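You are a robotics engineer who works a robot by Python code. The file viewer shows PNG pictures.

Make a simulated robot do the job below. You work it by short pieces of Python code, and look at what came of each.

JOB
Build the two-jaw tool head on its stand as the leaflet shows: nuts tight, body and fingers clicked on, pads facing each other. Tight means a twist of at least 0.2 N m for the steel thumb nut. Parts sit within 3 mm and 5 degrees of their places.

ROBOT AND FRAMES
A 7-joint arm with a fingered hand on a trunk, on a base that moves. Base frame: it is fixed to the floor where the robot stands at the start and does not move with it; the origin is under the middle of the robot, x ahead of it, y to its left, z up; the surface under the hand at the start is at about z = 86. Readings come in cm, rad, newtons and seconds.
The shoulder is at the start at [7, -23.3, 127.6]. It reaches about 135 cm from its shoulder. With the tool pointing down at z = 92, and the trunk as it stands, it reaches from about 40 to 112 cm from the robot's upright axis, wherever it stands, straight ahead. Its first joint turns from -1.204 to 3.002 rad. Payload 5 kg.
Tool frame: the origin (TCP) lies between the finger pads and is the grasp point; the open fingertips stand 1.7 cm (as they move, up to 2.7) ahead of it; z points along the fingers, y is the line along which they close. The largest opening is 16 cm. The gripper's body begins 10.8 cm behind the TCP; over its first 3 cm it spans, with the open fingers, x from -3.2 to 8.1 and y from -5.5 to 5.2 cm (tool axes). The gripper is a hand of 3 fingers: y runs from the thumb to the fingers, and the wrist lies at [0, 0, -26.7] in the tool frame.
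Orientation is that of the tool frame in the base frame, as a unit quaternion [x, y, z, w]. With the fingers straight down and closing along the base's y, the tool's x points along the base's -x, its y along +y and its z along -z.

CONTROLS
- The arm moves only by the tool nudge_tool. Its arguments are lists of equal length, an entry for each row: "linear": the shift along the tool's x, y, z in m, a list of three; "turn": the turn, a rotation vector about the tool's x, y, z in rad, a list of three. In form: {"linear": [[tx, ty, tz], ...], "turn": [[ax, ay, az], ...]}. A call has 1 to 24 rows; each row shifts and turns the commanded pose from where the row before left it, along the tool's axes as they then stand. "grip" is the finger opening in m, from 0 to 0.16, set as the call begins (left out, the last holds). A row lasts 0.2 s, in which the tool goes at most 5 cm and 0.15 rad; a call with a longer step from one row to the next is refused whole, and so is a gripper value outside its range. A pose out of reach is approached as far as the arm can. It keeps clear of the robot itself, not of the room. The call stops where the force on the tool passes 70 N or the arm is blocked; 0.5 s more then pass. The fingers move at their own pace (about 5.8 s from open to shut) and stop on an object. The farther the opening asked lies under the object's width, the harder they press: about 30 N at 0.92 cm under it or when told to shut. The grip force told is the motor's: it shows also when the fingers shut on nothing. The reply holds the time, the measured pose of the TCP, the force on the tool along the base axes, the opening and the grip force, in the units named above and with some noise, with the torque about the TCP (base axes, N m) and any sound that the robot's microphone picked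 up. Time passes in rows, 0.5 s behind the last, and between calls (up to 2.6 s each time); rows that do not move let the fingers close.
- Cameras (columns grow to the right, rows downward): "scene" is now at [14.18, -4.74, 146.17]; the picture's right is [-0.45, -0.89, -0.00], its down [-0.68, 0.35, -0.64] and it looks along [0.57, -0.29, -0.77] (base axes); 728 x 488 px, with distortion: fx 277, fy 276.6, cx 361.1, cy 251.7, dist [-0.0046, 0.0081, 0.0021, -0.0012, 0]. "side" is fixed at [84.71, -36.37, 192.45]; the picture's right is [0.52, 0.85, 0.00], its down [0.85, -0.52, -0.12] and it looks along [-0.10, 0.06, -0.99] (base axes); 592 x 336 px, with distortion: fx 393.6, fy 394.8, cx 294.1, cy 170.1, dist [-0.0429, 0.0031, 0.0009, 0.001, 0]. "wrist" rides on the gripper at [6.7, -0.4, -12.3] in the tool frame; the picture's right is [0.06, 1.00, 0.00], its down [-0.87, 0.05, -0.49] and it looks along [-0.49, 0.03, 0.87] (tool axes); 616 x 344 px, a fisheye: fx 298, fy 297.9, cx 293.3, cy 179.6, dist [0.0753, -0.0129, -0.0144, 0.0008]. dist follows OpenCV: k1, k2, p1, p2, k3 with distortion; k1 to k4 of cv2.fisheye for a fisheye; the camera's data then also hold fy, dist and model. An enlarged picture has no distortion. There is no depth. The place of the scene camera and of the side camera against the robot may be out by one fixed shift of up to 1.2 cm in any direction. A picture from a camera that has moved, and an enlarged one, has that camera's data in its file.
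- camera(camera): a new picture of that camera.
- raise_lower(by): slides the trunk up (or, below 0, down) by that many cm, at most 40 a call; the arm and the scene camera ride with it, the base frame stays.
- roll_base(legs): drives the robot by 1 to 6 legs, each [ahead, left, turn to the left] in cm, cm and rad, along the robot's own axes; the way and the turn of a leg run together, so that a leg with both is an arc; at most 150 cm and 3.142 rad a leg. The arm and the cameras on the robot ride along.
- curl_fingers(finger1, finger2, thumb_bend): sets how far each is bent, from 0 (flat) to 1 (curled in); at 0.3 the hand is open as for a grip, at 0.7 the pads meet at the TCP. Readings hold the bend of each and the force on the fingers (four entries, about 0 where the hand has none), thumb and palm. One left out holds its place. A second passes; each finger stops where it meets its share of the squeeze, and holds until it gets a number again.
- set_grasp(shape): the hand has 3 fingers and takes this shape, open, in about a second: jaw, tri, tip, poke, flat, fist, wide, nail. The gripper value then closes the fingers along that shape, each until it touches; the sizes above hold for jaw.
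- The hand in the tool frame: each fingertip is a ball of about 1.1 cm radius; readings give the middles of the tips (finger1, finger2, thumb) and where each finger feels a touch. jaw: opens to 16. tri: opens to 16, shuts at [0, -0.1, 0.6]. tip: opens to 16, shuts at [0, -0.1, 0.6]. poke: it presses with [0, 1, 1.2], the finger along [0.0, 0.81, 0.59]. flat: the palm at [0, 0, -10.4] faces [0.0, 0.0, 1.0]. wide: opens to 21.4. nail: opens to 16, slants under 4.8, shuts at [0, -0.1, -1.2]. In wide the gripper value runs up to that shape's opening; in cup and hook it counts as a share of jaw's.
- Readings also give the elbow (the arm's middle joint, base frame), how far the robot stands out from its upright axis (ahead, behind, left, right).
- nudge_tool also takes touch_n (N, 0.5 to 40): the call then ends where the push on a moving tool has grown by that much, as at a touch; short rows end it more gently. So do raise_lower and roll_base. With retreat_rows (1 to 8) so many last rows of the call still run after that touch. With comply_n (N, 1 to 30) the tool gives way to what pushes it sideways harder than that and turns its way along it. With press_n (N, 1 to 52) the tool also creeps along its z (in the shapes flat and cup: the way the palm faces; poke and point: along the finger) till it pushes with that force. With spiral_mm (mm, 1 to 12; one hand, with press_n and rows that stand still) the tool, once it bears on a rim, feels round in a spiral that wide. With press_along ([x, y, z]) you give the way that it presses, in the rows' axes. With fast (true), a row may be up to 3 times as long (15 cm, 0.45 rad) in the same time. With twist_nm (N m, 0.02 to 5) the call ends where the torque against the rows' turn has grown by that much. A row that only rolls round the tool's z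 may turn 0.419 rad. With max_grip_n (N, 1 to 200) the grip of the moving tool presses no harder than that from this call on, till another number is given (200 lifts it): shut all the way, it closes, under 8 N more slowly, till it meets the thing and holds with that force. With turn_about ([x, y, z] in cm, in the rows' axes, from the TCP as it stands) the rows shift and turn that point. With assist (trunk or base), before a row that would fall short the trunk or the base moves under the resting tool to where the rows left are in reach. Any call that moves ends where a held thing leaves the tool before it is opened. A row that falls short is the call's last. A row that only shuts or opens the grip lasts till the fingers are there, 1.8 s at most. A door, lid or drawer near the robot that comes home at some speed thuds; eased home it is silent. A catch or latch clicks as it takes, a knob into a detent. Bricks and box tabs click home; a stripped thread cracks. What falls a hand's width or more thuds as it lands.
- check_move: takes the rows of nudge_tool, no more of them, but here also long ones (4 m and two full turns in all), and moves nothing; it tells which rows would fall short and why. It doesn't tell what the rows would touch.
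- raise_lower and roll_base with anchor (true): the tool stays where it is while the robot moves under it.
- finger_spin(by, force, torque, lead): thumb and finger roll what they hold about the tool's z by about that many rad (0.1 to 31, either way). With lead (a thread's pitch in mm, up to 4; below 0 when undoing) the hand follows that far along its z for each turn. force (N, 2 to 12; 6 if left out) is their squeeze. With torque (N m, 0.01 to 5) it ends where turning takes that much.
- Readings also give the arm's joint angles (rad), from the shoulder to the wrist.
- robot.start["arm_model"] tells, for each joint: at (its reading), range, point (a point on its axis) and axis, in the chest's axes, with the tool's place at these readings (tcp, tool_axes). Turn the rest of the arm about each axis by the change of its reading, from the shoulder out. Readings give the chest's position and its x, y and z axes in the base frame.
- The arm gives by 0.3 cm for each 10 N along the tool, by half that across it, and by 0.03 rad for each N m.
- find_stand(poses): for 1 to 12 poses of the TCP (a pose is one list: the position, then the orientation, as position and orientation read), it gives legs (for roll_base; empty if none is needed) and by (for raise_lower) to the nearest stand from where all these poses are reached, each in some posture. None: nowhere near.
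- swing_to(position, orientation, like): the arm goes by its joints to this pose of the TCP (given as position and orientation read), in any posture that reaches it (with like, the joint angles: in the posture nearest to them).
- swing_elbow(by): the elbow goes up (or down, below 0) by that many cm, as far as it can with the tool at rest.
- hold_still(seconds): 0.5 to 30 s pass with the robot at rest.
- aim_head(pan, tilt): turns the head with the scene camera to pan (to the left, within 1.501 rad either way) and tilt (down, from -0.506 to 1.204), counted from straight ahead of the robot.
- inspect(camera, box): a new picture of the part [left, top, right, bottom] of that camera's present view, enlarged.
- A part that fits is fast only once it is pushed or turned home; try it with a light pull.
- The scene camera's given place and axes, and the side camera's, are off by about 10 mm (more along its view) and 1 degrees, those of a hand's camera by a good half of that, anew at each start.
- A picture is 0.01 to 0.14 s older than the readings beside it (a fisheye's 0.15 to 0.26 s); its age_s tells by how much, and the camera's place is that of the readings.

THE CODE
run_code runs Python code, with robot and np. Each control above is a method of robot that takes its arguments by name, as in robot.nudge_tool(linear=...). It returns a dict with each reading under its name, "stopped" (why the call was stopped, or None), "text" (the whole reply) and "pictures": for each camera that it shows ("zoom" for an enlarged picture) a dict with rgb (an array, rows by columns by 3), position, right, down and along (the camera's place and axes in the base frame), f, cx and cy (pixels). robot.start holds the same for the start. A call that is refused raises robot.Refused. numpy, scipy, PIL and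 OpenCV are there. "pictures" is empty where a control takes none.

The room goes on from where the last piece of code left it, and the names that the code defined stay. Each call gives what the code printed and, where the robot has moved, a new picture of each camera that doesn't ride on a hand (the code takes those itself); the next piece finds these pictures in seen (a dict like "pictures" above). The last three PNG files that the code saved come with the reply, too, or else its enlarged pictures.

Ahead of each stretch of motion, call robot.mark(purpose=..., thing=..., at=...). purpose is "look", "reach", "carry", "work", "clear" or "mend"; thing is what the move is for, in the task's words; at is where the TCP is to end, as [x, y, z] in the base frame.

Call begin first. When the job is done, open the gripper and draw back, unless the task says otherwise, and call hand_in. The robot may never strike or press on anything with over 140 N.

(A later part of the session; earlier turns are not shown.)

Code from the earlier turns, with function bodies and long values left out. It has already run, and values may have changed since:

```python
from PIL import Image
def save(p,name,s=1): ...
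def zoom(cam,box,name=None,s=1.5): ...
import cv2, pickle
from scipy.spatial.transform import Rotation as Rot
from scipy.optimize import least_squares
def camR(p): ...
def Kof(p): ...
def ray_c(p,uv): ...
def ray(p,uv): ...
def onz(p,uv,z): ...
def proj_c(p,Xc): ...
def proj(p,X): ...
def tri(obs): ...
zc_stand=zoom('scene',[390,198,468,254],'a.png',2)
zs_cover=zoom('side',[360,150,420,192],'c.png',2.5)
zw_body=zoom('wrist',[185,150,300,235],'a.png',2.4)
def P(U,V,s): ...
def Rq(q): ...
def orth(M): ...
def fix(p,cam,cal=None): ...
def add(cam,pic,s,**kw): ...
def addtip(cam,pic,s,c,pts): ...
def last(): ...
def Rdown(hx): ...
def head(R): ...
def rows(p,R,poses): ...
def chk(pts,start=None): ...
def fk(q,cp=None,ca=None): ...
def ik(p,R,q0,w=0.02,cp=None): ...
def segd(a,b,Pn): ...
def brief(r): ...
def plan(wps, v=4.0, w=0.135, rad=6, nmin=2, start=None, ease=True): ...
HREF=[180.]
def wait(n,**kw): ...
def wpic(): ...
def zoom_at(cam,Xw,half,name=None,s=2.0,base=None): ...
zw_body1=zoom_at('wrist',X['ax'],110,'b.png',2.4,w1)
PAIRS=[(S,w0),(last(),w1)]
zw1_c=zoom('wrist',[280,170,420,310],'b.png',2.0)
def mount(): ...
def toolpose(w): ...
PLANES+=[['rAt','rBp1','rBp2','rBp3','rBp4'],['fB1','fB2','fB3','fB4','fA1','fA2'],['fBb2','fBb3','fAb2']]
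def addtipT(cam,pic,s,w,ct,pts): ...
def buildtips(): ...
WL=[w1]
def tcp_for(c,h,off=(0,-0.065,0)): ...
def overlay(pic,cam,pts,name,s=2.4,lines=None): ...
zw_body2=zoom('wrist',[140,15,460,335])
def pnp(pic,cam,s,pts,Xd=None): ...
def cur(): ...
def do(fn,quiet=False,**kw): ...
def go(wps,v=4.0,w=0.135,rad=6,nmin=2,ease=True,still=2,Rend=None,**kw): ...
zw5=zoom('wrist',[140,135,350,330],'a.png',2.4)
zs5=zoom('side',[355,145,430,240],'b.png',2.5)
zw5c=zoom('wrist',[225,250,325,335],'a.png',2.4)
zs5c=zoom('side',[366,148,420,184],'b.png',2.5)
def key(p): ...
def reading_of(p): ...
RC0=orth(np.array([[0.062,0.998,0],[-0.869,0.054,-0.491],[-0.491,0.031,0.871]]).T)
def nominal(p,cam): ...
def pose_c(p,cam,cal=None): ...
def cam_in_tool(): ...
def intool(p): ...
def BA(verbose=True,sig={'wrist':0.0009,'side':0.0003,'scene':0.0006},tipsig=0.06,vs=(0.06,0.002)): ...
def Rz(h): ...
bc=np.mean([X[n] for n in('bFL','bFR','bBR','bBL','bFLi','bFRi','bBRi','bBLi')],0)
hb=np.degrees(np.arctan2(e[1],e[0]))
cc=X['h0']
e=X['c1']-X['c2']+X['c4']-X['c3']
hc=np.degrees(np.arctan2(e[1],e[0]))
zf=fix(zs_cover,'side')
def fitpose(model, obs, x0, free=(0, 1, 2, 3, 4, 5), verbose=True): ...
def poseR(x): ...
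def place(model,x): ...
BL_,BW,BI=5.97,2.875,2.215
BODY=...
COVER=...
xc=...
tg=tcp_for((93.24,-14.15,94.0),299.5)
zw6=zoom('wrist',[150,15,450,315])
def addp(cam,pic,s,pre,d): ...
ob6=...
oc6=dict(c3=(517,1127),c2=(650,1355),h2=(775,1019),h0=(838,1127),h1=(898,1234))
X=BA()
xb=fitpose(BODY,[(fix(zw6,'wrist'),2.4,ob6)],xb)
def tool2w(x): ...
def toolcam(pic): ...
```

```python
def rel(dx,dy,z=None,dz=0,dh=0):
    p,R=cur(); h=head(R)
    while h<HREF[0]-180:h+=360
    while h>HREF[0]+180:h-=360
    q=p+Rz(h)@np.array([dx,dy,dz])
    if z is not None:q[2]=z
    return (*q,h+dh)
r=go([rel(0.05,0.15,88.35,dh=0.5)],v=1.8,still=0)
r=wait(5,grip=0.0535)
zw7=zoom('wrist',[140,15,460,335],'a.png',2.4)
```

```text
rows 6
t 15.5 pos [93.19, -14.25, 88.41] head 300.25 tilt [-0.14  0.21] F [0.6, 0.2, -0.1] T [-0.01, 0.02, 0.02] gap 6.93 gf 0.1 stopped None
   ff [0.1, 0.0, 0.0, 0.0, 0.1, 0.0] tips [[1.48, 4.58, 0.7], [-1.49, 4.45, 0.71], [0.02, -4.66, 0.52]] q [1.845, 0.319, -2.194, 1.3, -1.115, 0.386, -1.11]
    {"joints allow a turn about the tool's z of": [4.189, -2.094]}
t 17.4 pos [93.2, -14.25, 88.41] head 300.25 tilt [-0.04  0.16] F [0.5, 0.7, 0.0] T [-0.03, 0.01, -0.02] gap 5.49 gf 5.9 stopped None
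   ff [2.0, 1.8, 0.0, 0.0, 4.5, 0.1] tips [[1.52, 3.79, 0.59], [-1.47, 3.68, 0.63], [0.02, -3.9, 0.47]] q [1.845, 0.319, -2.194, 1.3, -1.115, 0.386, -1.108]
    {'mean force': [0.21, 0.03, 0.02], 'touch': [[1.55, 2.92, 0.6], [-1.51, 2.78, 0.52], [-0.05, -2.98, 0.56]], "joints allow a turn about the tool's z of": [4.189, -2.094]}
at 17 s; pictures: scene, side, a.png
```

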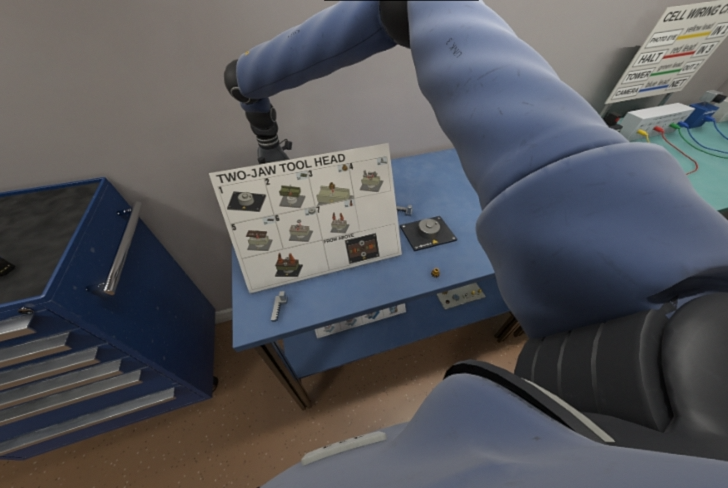

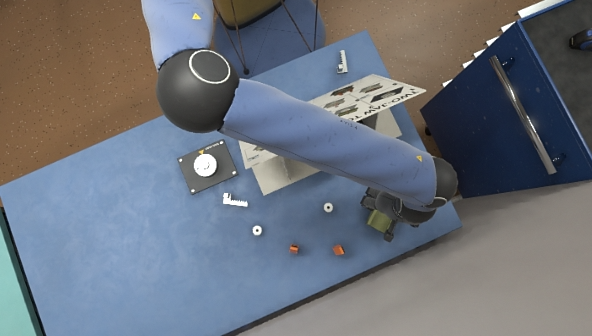

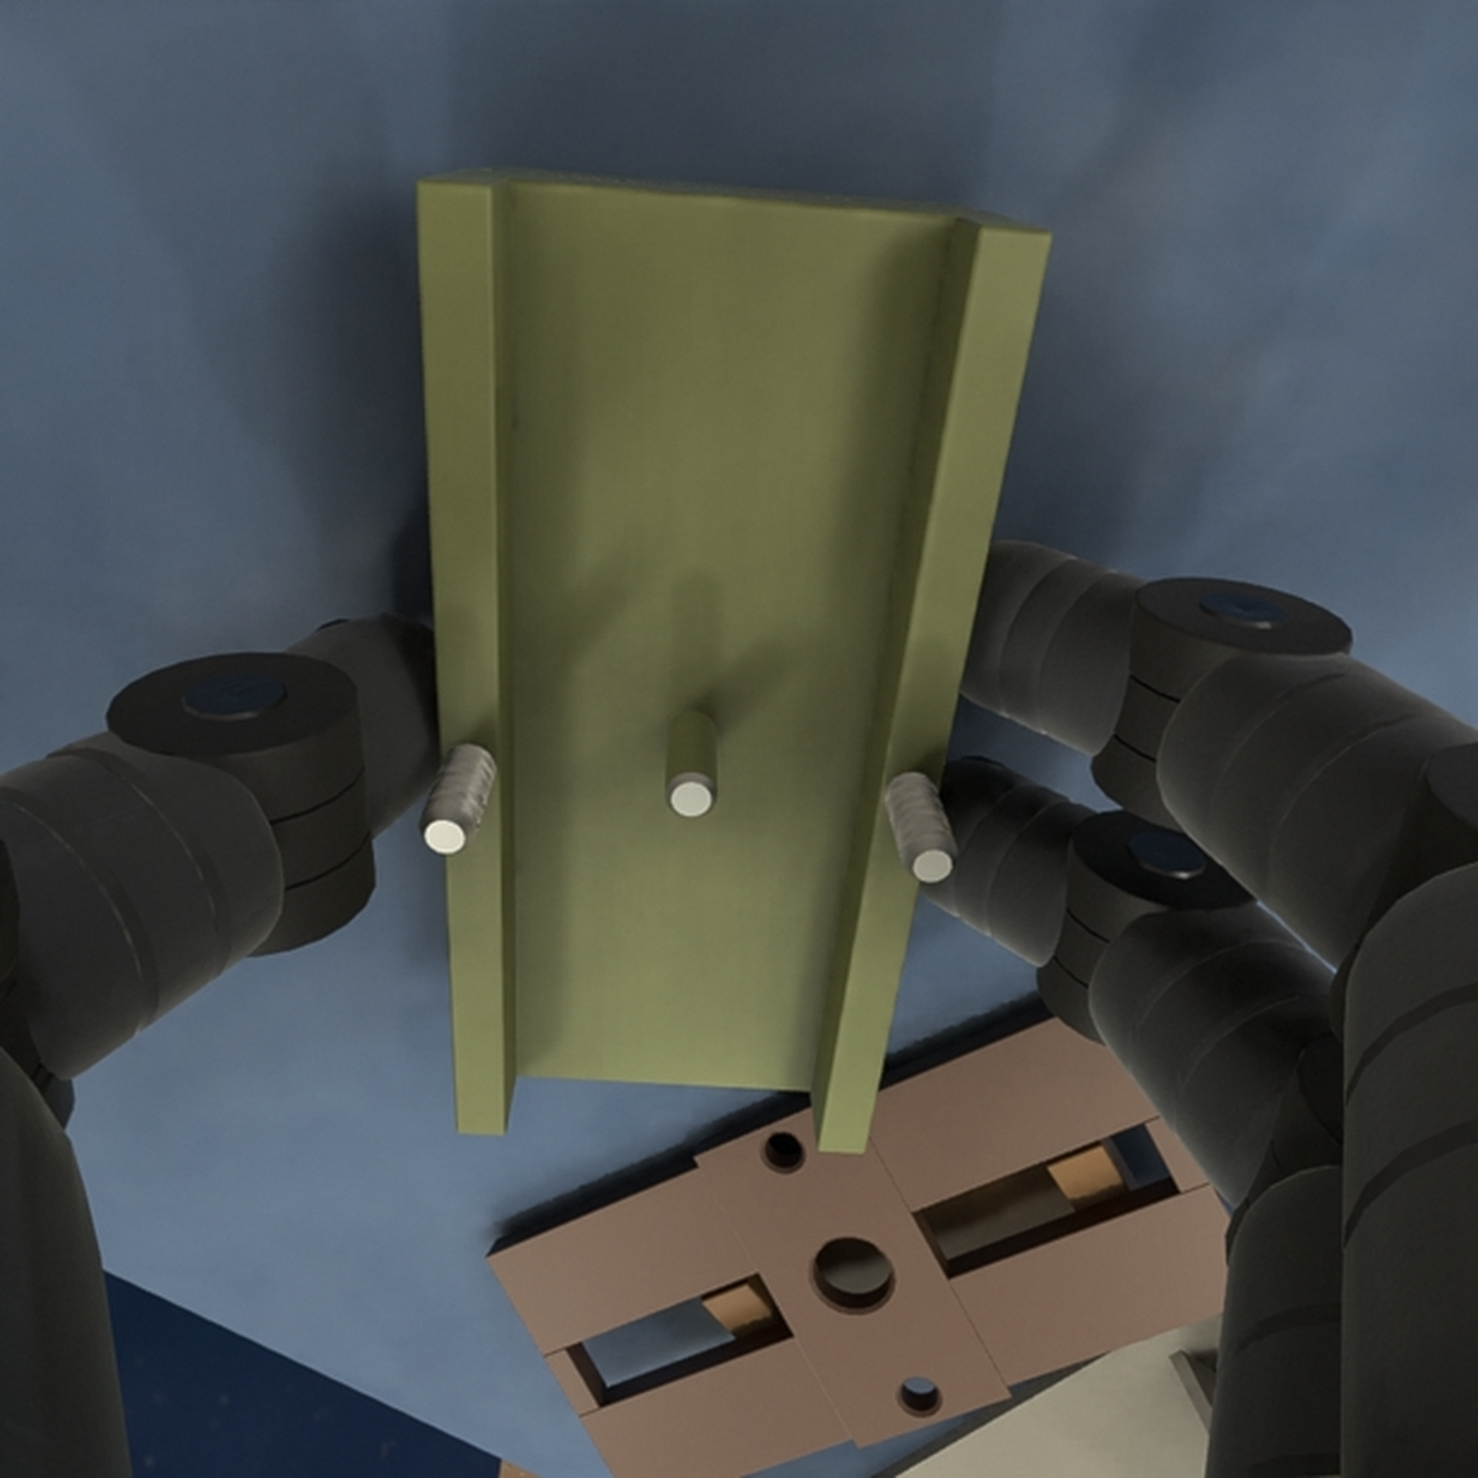

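```python
from scipy.ndimage import map_coordinates, gaussian_filter
def seg(a,b,n=12,m=0.04):
    a=np.array(a,float);b=np.array(b,float); t=np.linspace(m,1-m,n)[:,None]; d=(b-a)/np.linalg.norm(b-a)
    return np.c_[a+t*(b-a),np.tile(d,(n,1))]
def circ(c,r,n=16,a0=0,a1=360):
    a=np.radians(np.linspace(a0,a1,n,endpoint=(a1-a0)<360)); z=np.zeros(n)
    return np.c_[np.array(c)+r*np.c_[np.cos(a),np.sin(a),z],-np.sin(a),np.cos(a),z]
def poly(pts,n=8,closed=True,m=0.06):
    pts=list(pts); return np.vstack([seg(a,b,n,m) for a,b in zip(pts,pts[1:]+pts[:1] if closed else pts[1:])])
def find_edges(p,E,x,rng,thr=2.0):
    if '_g' not in p: p['_g']=gaussian_filter(p['rgb'].astype(float),(0.6,0.6,0))
    im=p['_g']; R=poseR(x); Xw=E[:,:3]@R.T+x[:3]; uv=proj(p,Xw); t=proj(p,Xw+0.01*E[:,3:]@R.T)-uv; t/=np.linalg.norm(t,axis=1,keepdims=True); n=np.c_[-t[:,1],t[:,0]]
    s=np.arange(-rng-1,rng+1.01,0.25); prof=0
    for o in (-1.5,0,1.5):
        c=uv[:,None]+n[:,None]*s[None,:,None]+o*t[:,None]
        prof=prof+np.stack([map_coordinates(im[...,k],[c[...,1],c[...,0]],order=1,mode='nearest') for k in range(3)],-1)/3
    g=np.linalg.norm(prof[:,6:]-prof[:,:-6],axis=2)/1.5; ss=s[3:-3]
    gw=g*np.exp(-0.5*(ss/(rng*0.9))**2); j=gw.argmax(1); ar=np.arange(len(j))
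    for _ in range(4):
        jl=np.clip(j-1,0,len(ss)-1);jr=np.clip(j+1,0,len(ss)-1); j=np.where(g[ar,jl]>g[ar,j],jl,np.where(g[ar,jr]>g[ar,j],jr,j))
    H,W=im.shape[:2]; ok=(g[ar,j]>thr)&(j>0)&(j<len(ss)-1)&(uv[:,0]>2)&(uv[:,0]<W-3)&(uv[:,1]>2)&(uv[:,1]<H-3)
    return uv+n*ss[j][:,None],n,ok
def edgefit(views,x0,free=(0,1,2,3,4,5),rngs=(6,3,2,2),name=None,s=2.4,verbose=True):
    x=np.array(x0,float); free=list(free)
    for rng in rngs:
        M=[find_edges(p,E,x,rng) for p,E in views]
        def f(y):
            xx=x.copy(); xx[free]=y; R=poseR(xx)
            return np.concatenate([(((proj(p,E[:,:3]@R.T+xx[:3])-m)*n).sum(1))[ok] for (p,E),(m,n,ok) in zip(views,M)])/0.5
        r=least_squares(f,x[free],loss='cauchy',f_scale=max(1,rng/2),x_scale='jac'); x[free]=r.x
    if verbose: print('pose',x,'sd',np.sqrt(np.diag(np.linalg.pinv(r.jac.T@r.jac))),'inl',int((abs(r.fun)<2).sum()),'/',sum(len(E) for p,E in views))
    if name:
        for (p,E),nm in zip(views,[name] if isinstance(name,str) else name): draw(p,[(E,x)],nm,s)
    return x
def draw(p,items,name,s=2.4):
    im=cv2.resize(p['rgb'].astype('uint8'),None,fx=s,fy=s,interpolation=cv2.INTER_CUBIC)
    for (E,x),col in zip(items,[(255,0,0),(0,255,0),(0,255,255),(255,0,255),(255,255,0),(255,255,255)]):
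        for u,v in (proj(p,E[:,:3]@poseR(x).T+np.array(x[:3]))+0.5)*s-0.5:
            if abs(u)<5000 and abs(v)<5000: cv2.circle(im,(int(round(u*16)),int(round(v*16))),28,col,-1,cv2.LINE_AA,4)
    Image.fromarray(im).save(name)
B=BODY
E_BODY=np.vstack([seg(B['bFL'],B['bFR'],24),seg(B['bBL'],B['bBR'],24),seg(B['bFLi'],B['bFRi'],24),seg(B['bBLi'],B['bBRi'],24)]+[seg(B[a],B[a+'i'],5,0.2) for a in('bFL','bFR','bBL','bBR')]+[circ(B['studF'],0.19,12),circ(B['studB'],0.19,12),circ(B['ax'],0.21,12),seg((-BL_,-2,-1.14),(-BL_,2,-1.14),12)])
xt7=edgefit([(toolcam(zw7),E_BODY)],[0,0.05,0.96,0,0,0],name='a.png')
r=wait(2,grip=0.0503)
r=go([rel(0,0,dz=0.45)],v=0.3,still=4)
zw8=zoom('wrist',[140,15,460,335]); xt8=edgefit([(toolcam(zw8),E_BODY)],xt7,name='b.png')
```

```text
pose [ 0.018  0.13   1.006 -0.036 -0.175 -0.489] sd [0.004 0.002 0.007 0.126 0.06  0.032] inl 160 / 164
t 18.3 pos [93.2, -14.24, 88.4] head 300.25 tilt [-0.04  0.16] F [0.8, 0.2, -0.5] T [0.0, -0.01, 0.0] gap 5.37 gf 10.7 stopped None
   ff [5.5, 5.4, 0.0, 0.0, 11.6, 0.0] tips [[1.45, 3.68, 0.63], [-1.47, 3.68, 0.63], [0.02, -3.9, 0.47]] q [1.845, 0.319, -2.194, 1.3, -1.115, 0.384, -1.108]
    {'mean force': [0.02, 0.26, -0.12], 'touch': [[1.43, 2.91, 0.58], [-1.53, 2.79, 0.59], [-0.03, -2.91, 0.51]], "joints allow a turn about the tool's z of": [4.189, -2.094]}
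rows 8
t 20.1 pos [93.28, -14.14, 88.73] head 300.25 tilt [-0.04  0.16] F [-0.4, 0.2, -4.8] T [0.0, -0.01, -0.02] gap 5.28 gf 9.7 stopped None
   ff [4.8, 4.4, 0.1, 0.0, 9.3, 0.1] tips [[1.45, 3.68, 0.63], [-1.49, 3.74, 0.71], [0.02, -3.9, 0.47]] q [1.85, 0.319, -2.192, 1.3, -1.119, 0.387, -1.11]
    {'mean force': [0.09, -0.4, -4.66], 'touch': [[1.52, 2.94, 0.62], [-1.46, 2.93, 0.66], [-0.06, -3.03, 0.48]], "joints allow a turn about the tool's z of": [4.189, -2.094]}
pose [ 0.024  0.111  0.97  -0.024  0.169 -0.431] sd [0.003 0.002 0.006 0.123 0.058 0.03 ] inl 161 / 164
at 20 s; pictures: scene, side, a.png, b.png
```

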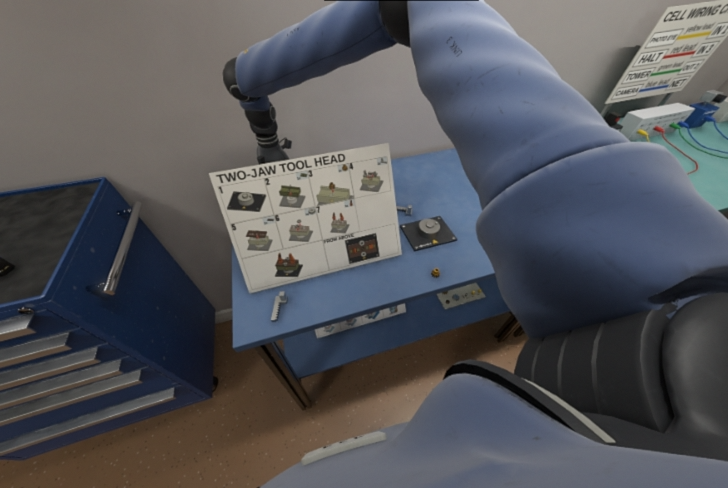

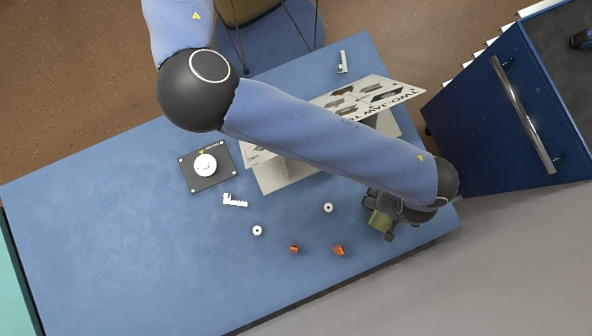

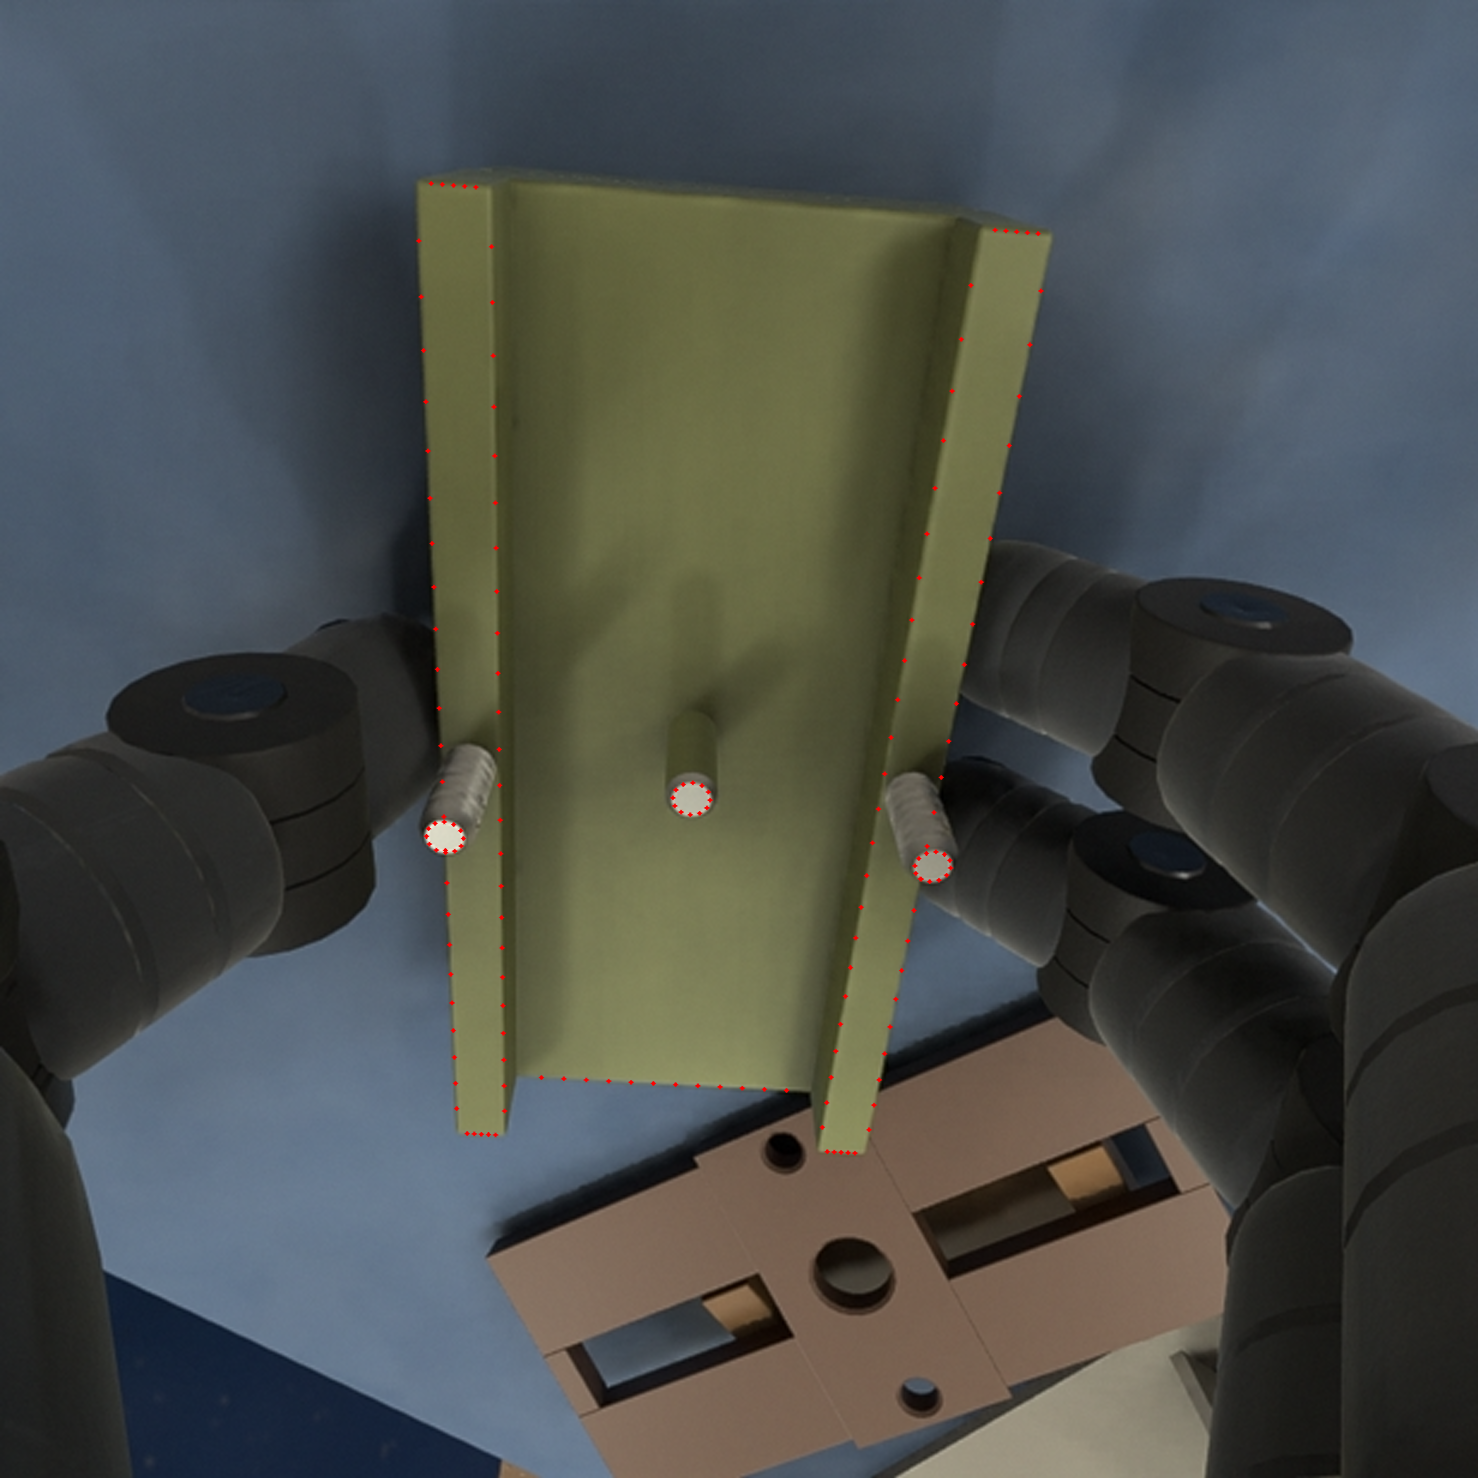

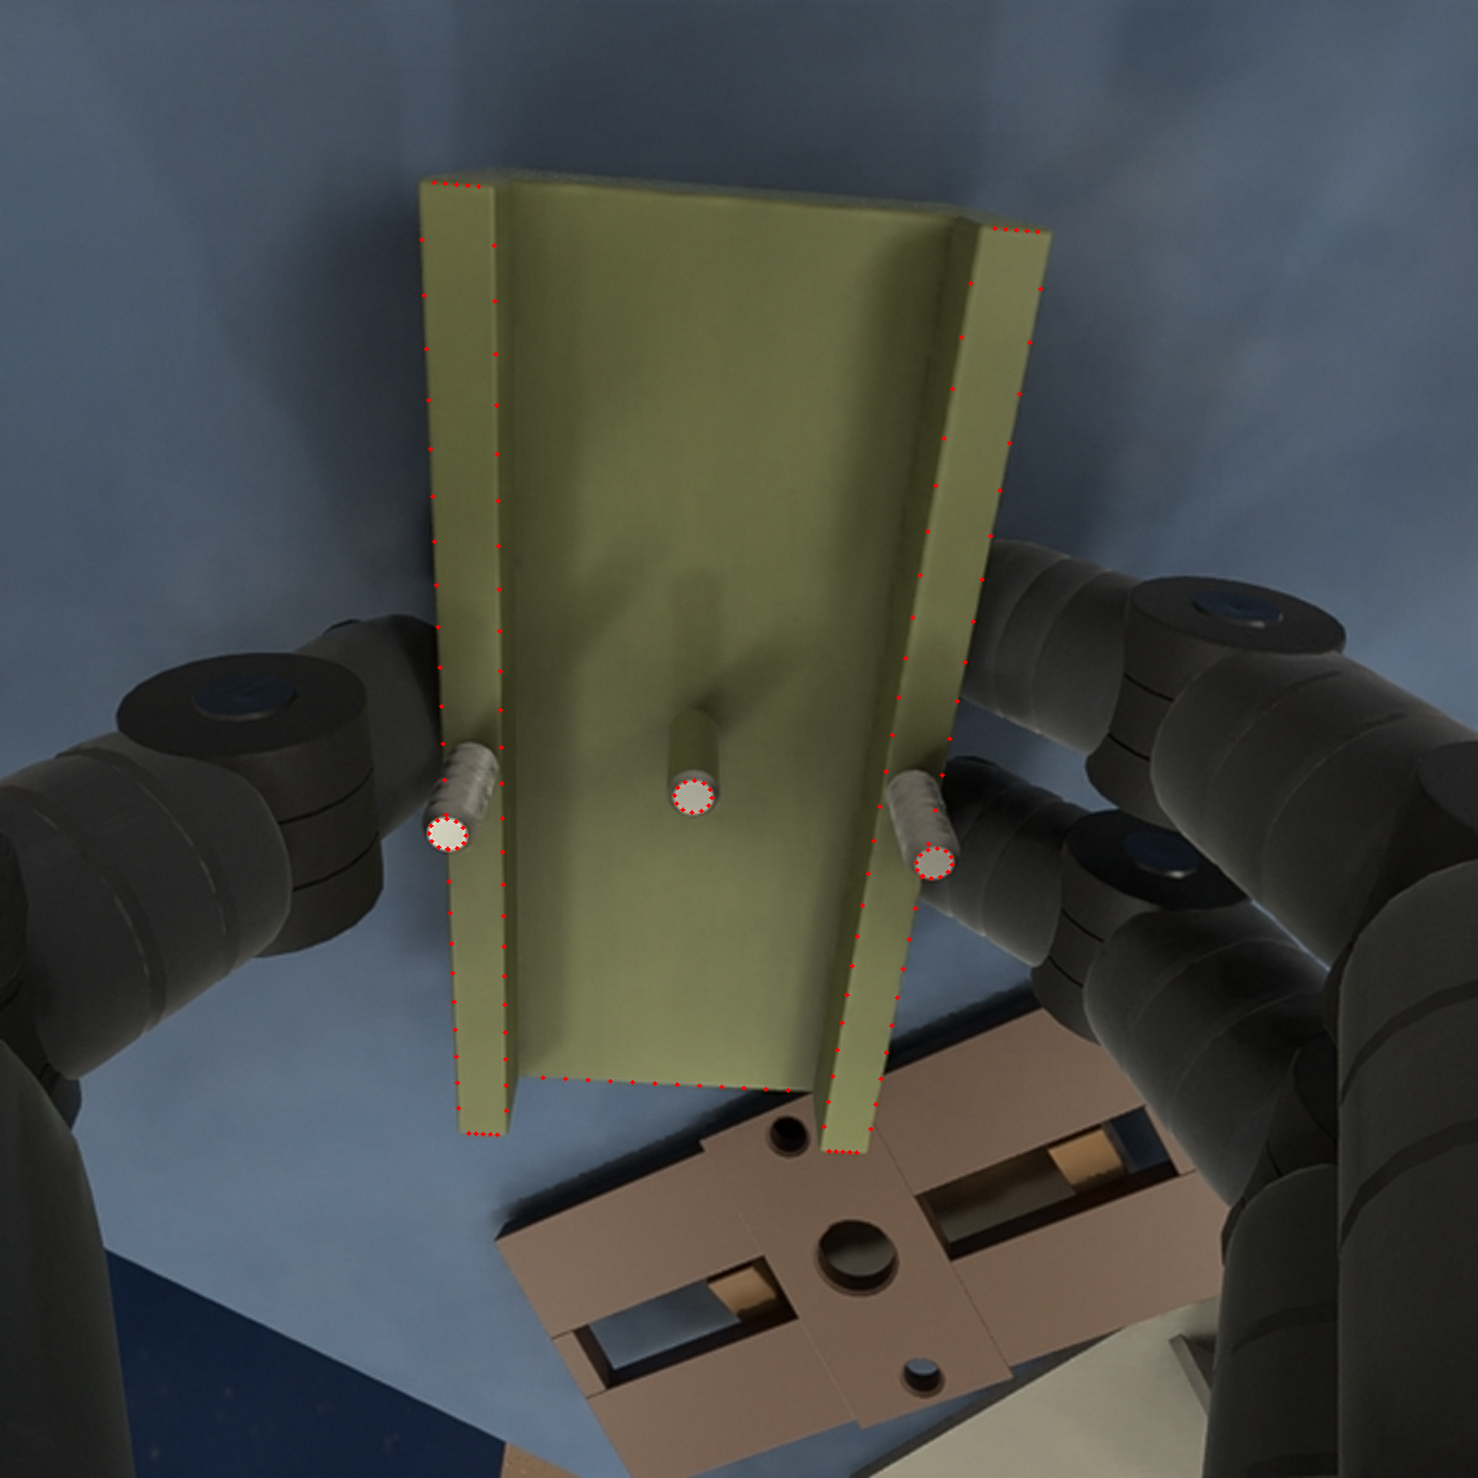

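```python
robot.mark(purpose='carry',thing='body',at=[58.0,-49.3,91.9])
r=go([rel(0,0,dz=3)],v=1.0,still=2)
zw9=zoom('wrist',[140,15,460,335]); xt9=edgefit([(toolcam(zw9),E_BODY)],xt8)
save(zw9,'a.png',1)
```

```text
rows 8
t 21.9 pos [93.34, -14.13, 91.86] head 300.25 tilt [-0.04  0.16] F [0.3, 0.0, -4.5] T [-0.02, -0.03, 0.0] gap 5.28 gf 9.5 stopped None
   ff [4.7, 4.4, 0.0, 0.0, 8.9, 0.0] tips [[1.45, 3.68, 0.63], [-1.54, 3.71, 0.56], [0.02, -3.9, 0.47]] q [1.892, 0.319, -2.201, 1.312, -1.131, 0.421, -1.107]
    {'mean force': [-0.31, 0.18, -4.92], 'touch': [[1.54, 2.95, 0.67], [-1.5, 2.89, 0.61], [0.03, -2.92, 0.49]], "joints allow a turn about the tool's z of": [4.189, -2.094]}
pose [ 0.008  0.096  0.952  0.071 -0.28  -0.492] sd [0.003 0.002 0.006 0.122 0.056 0.03 ] inl 160 / 164
at 22 s; pictures: scene, side, a.png
```

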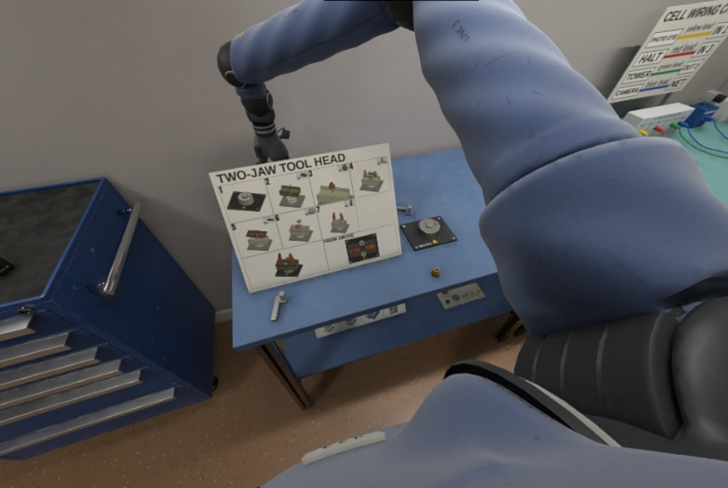

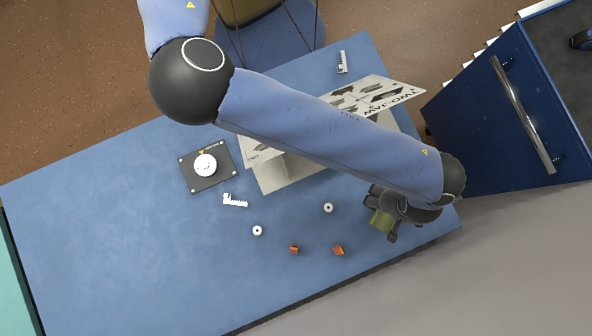

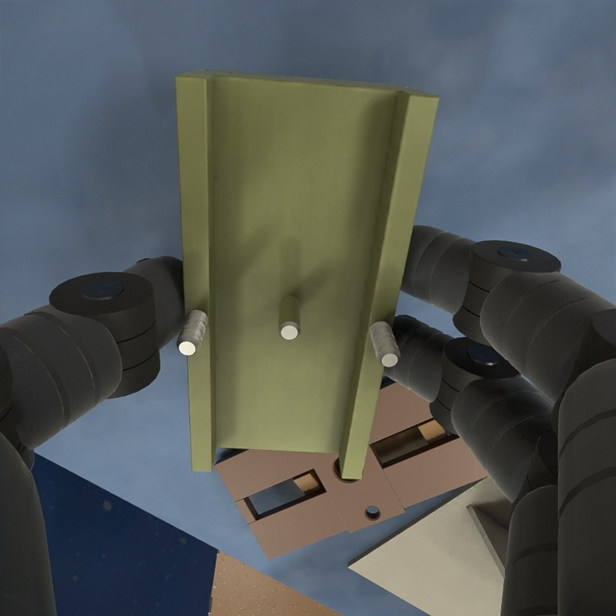

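```python
sc=np.mean([X[n] for n in('s1','s2','s3','s4')],0); ex=(X['s2']-X['s1']+X['s3']-X['s4']+X['p2']-X['p1']+X['p3']-X['p4']); HS=np.degrees(np.arctan2(ex[1],ex[0]))%360
print(sc,HS)
tg=tcp_for((sc[0],sc[1],93.9),HS+0.5,(0,-0.1,0))
wps=[(92,-16.5,97,298),(77.5,-52,97,272),(tg[0],tg[1],96.5,tg[3]),tg]
r=go(wps,v=3.4)
w10=WL[-1]
zw10=zoom('wrist',[140,15,460,335]); xt10=edgefit([(toolcam(zw10),E_BODY)],xt9)
overlay(zw10,'wrist',X,'a.png',2)
zw10b=zoom('wrist',[0,0,615,343]); overlay(zw10b,'wrist',X,'b.png',2)
zc10=zoom_at('scene',(58,-49.3,90),(42,28)); overlay(zc10,'scene',X,'c.png',1.6)
```

```text
[ 57.976 -49.365  87.049] 262.01861941430684
rows 23
t 26.9 pos [57.72, -49.32, 93.95] head 262.46 tilt [-0.02 -0.32] F [0.2, 0.3, -3.9] T [0.0, 0.02, -0.01] gap 5.3 gf 9.5 stopped None
   ff [4.7, 4.6, 0.1, 0.0, 9.2, 0.0] tips [[1.45, 3.68, 0.63], [-1.54, 3.71, 0.56], [0.02, -3.9, 0.47]] q [2.257, 1.227, -2.346, 2.142, -1.363, 0.106, -0.597]
    {'mean force': [0.18, 0.11, -4.69], 'touch': [[1.55, 2.96, 0.62], [-1.56, 2.95, 0.62], [0.01, -2.99, 0.42]], "joints allow a turn about the tool's z of": [3.491, -2.269]}
pose [ 0.019  0.109  0.963 -0.065  0.06  -0.465] sd [0.003 0.002 0.007 0.128 0.064 0.035] inl 156 / 164
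at 27 s; pictures: scene, side, a.png, b.png, c.png
```

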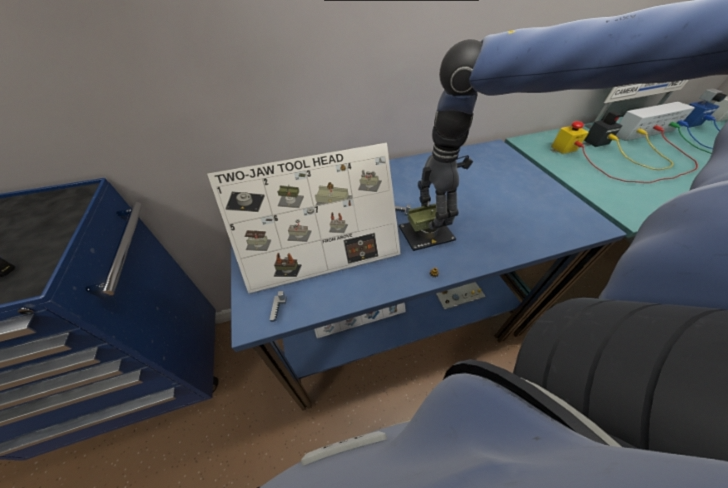

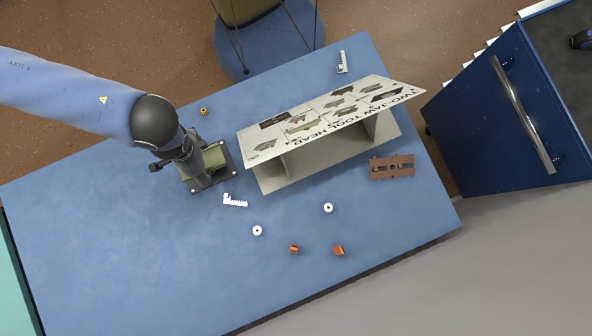

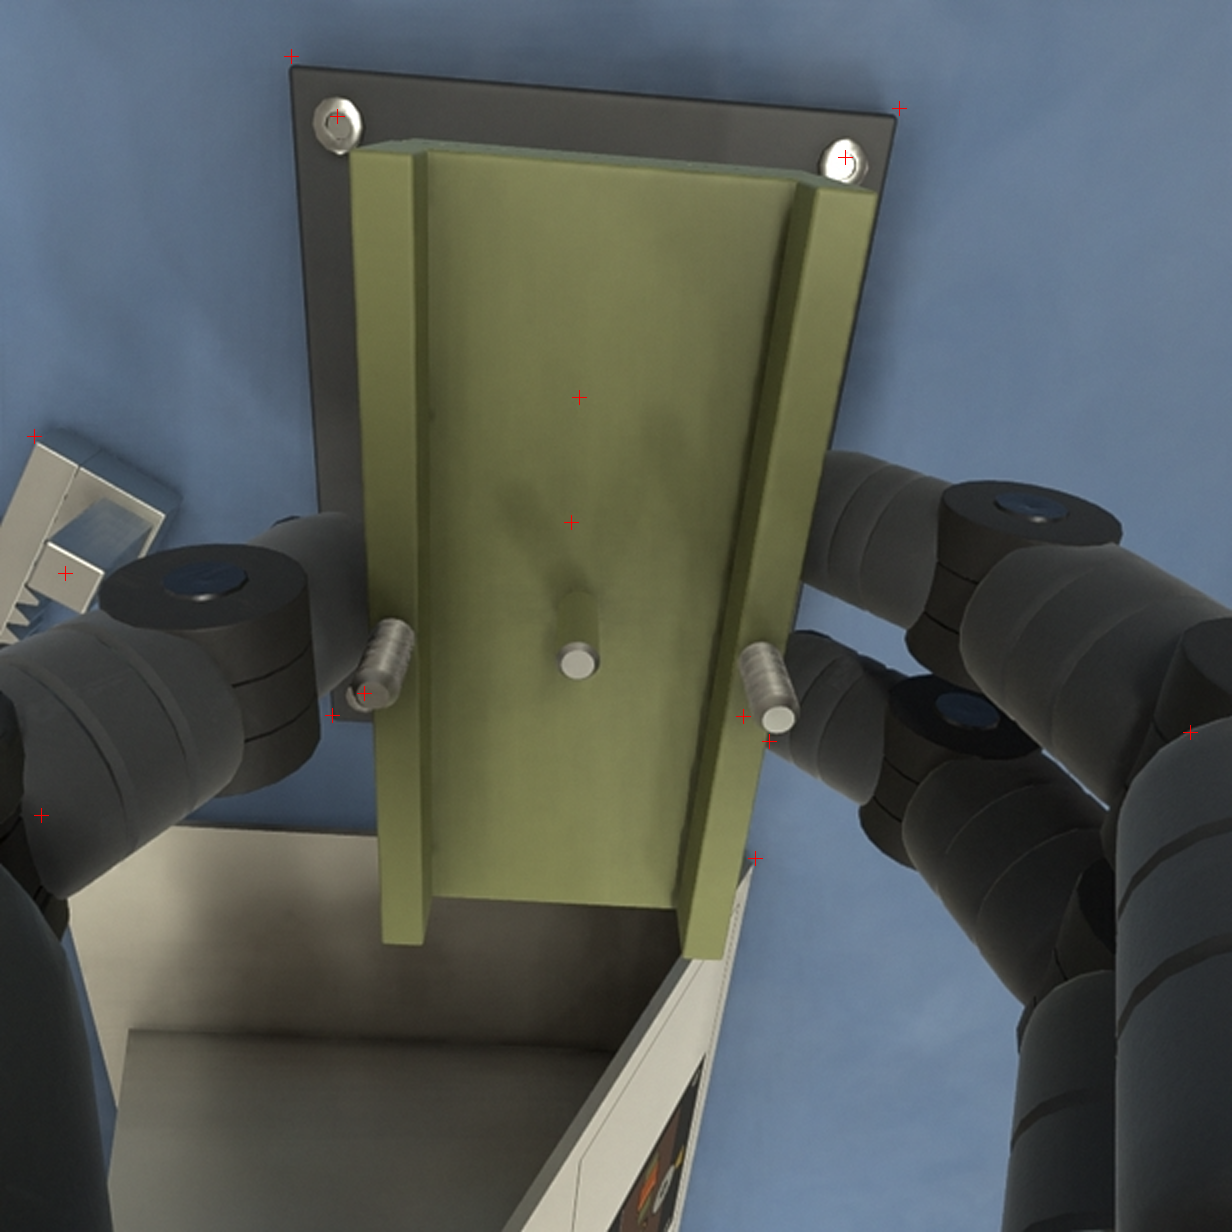

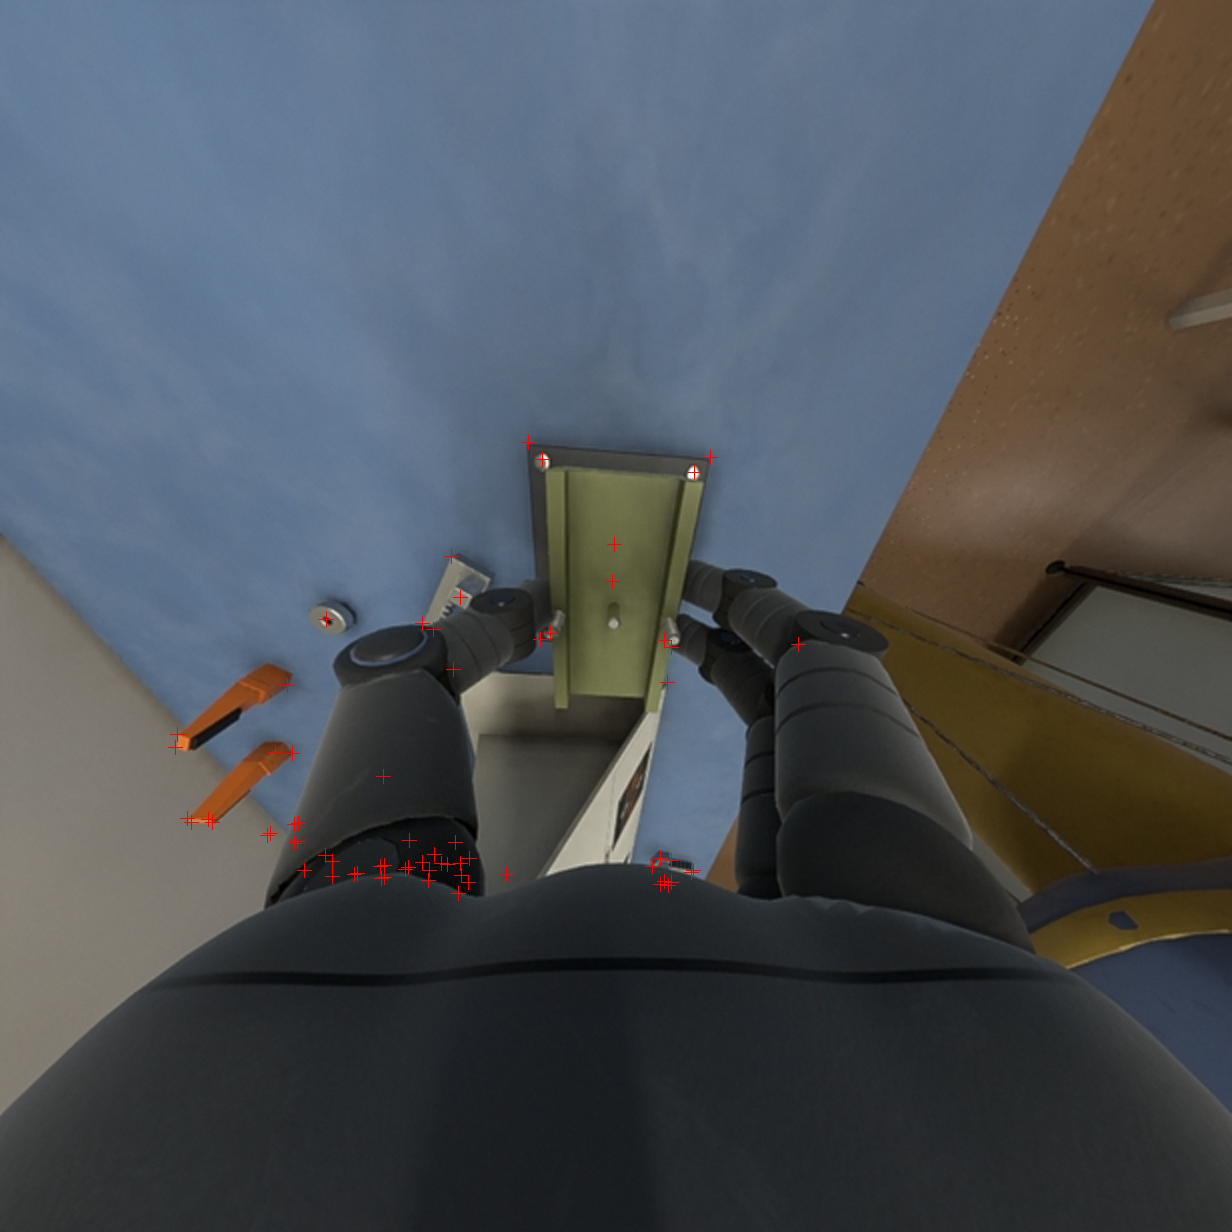

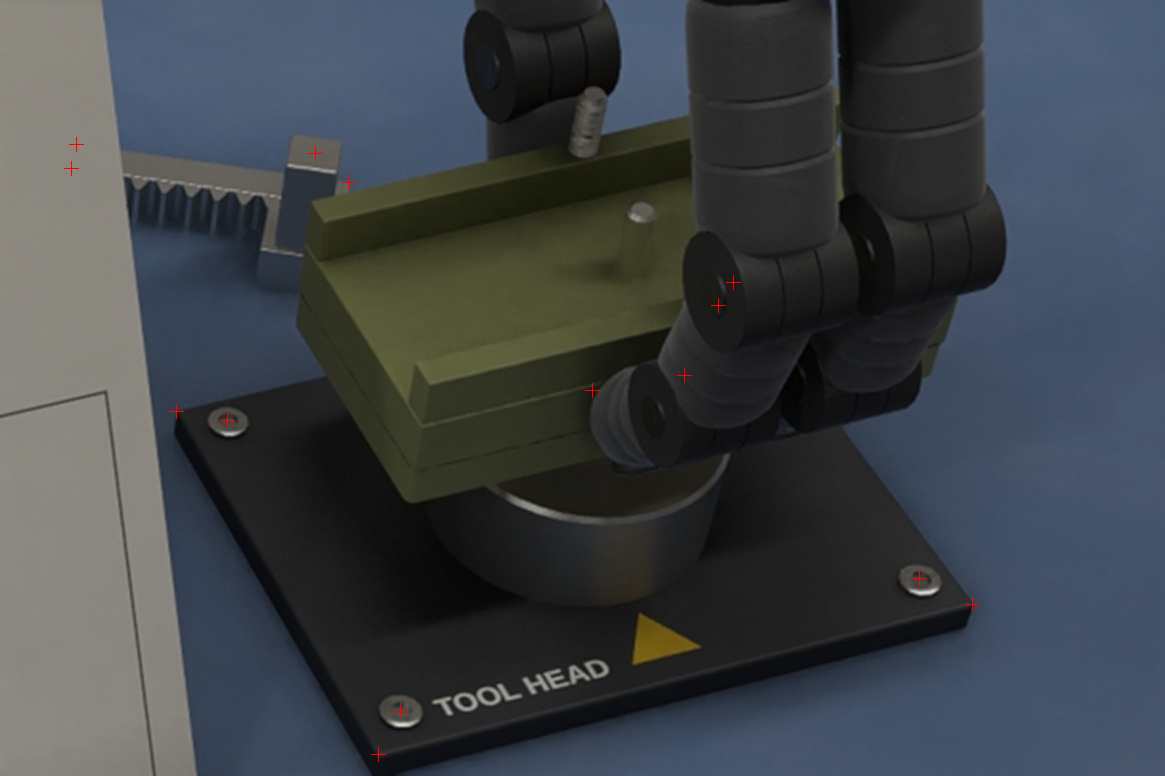

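```python
add('wrist',zw10,2,p3=(291,66),p2=(897,116),s3=(338,125),s2=(843,163),p4=(334,719),rA1=(37,442),rAt=(66,577))
add('wrist',zw10b,2,nutA=(327,622))
add('scene',zc10,1.6,s4=(228,420),s1=(401,710),s2=(920,579),p1=(379,754),p2=(972,604),p4=(177,411),rAt=(316,153))
mb=dict(bBL=(311,202),bBLi=(324,221),bFLi=(413,361),bFL=(430,384),ax=(642,209),studB=(593,94))
addp('scene',zc10,1.6,'m',mb)
tc=toolcam(zw10); pl=place(BODY,xt10)
addp('wrist',zw10,1,'m',{k:tuple(proj(tc,pl[k])[0]) for k in mb})
X=BA(vs=(0.06,0.003))
sc=np.mean([X[n] for n in('s1','s2','s3','s4')],0); ex=(X['s2']-X['s1']+X['s3']-X['s4']+X['p2']-X['p1']+X['p3']-X['p4']); HS=np.degrees(np.arctan2(ex[1],ex[0]))%360
print(sc,HS)
for n in ('s1','s2','s3','s4','p1','p2','p3','p4','boss','pin','mbBL','mbFL','max','mstudB'): print(n,Rz(HS).T@(X[n]-sc))
xb=edgefit([(fix(zw10,'wrist'),E_BODY)],[57.83,-49.33,94.9,0,0,262])
zs10=zoom('side',[172,136,242,198]); draw(fix(zs10,'side'),[(E_BODY,xb)],'a.png',2)
print(Rz(HS).T@(xb[:3]-sc))
zc=fix(zc_stand,'scene')
for zz in (89.4,89.5,89.6): print(zz,np.linalg.norm(onz(zc,[P(*u,2) for u in [(551,468),(915,497),(760,612),(712,358)]],zz)[:,:2]-sc[:2],axis=1),np.linalg.norm(onz(zc,P(740,523,2),zz)[:2]-sc[:2]))
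```

```text
wrist [-0.074  0.103 -0.158] [-0.02   0.239 -0.05 ] +- [0.037 0.038 0.058] [0.119 0.116 0.087]
side [-0.681 -0.971 -1.009] [ 0.516 -0.223  0.222] +- [0.246 0.322 0.15 ] [0.174 0.129 0.091]
scene [ 1.824  0.231 -1.079] [ 0.72  -1.431 -0.822] +- [0.272 0.197 0.168] [0.139 0.185 0.104]
 view side [ 84.71 -36.37 192.45] pert [-0. -0.  0.] [ 0.  0. -0.] given-nominal [0. 0. 0.] 
 view scene [ 14.18  -4.74 146.17] pert [-0.002 -0.003  0.001] [-0.003 -0.     0.004] given-nominal [0. 0. 0.] 
 view wrist [ 73.09  -9.82 123.17] pert [ 0.009 -0.01  -0.025] [ 0.069 -0.077  0.061] given-nominal [ 0.221 -0.02  -0.137] 
 view wrist [ 98.6  -21.38 109.5 ] pert [ 0.025  0.012 -0.177] [-0.09  -0.059  0.083] given-nominal [ 0.004  0.161 -0.06 ] STALE
 view wrist [ 98.86 -21.52 100.84] pert [-0.108  0.109  0.183] [ 0.102 -0.176  0.056] given-nominal [ 0.16   0.004 -0.025] STALE
 view wrist [ 98.89 -21.51 100.81] pert [-0.011  0.026 -0.004] [ 0.038 -0.013 -0.022] given-nominal [ 0.149  0.012 -0.013] 
 view wrist [ 90.96 -34.6  112.74] pert [-0.005  0.001 -0.006] [-0.002 -0.036  0.144] given-nominal [-0.05  -0.106 -0.011] 
 view wrist [ 96.86 -19.84 106.27] pert [ 0.012 -0.     0.016] [ 0.079  0.025 -0.559] given-nominal [ 0.213 -0.028 -0.066] 
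 view wrist [ 57.4  -55.91 106.32] pert [ 0.002 -0.016  0.017] [-0.08   0.025 -0.079] given-nominal [0.158 0.035 0.032] 
 view scene [ 13.94  -5.16 146.1 ] pert [-0.     0.001 -0.   ] [ 0.003 -0.003  0.   ] given-nominal [0. 0. 0.] 
rad 1.078254629286689 tips rms 0.034433683925515414 obs rms 0.017749281132711747 cam in tool [  6.684  -0.474 -12.488]
[('fAb2', 'wrist', 0.07), ('fB2', 'wrist', 0.059), ('fB2', 'side', 0.055), ('p1', 'wrist', 0.053), ('nutA', 'wrist', 0.053), ('fB3', 'wrist', 0.051), ('lTR', 'scene', 0.05), ('nbBR', 'side', 0.043)]
[ 57.987 -49.296  87.024] 262.00120324943884
s1 [-6.094 -4.604 -0.001]
s2 [ 6.113 -4.57  -0.001]
s3 [6.083 4.591 0.002]
s4 [-6.103  4.582 -0.   ]
p1 [-6.939 -5.42  -0.225]
p2 [ 6.94  -5.44  -0.224]
p3 [ 6.94   5.415 -0.222]
p4 [-6.955  5.438 -0.225]
boss [-0.007 -0.015  3.251]
pin [ 2.211 -0.003  3.034]
mbBL [-5.885  2.752  7.827]
mbFL [-5.886 -3.008  7.844]
max [ 0.109 -0.137  8.338]
mstudB [0.076 2.42  9.353]
pose [ 57.833 -49.382  94.919  -0.33    0.099 261.872] sd [0.002 0.003 0.007 0.072 0.127 0.036] inl 156 / 164
[ 0.106 -0.14   7.895]
89.4 [3.082 3.104 3.212 3.071] 1.082125866530529
89.5 [3.102 3.082 3.311 2.961] 1.1852987350786317
89.6 [3.126 3.065 3.41  2.85 ] 1.2891697122844548
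at 27 s; pictures: a.png
```

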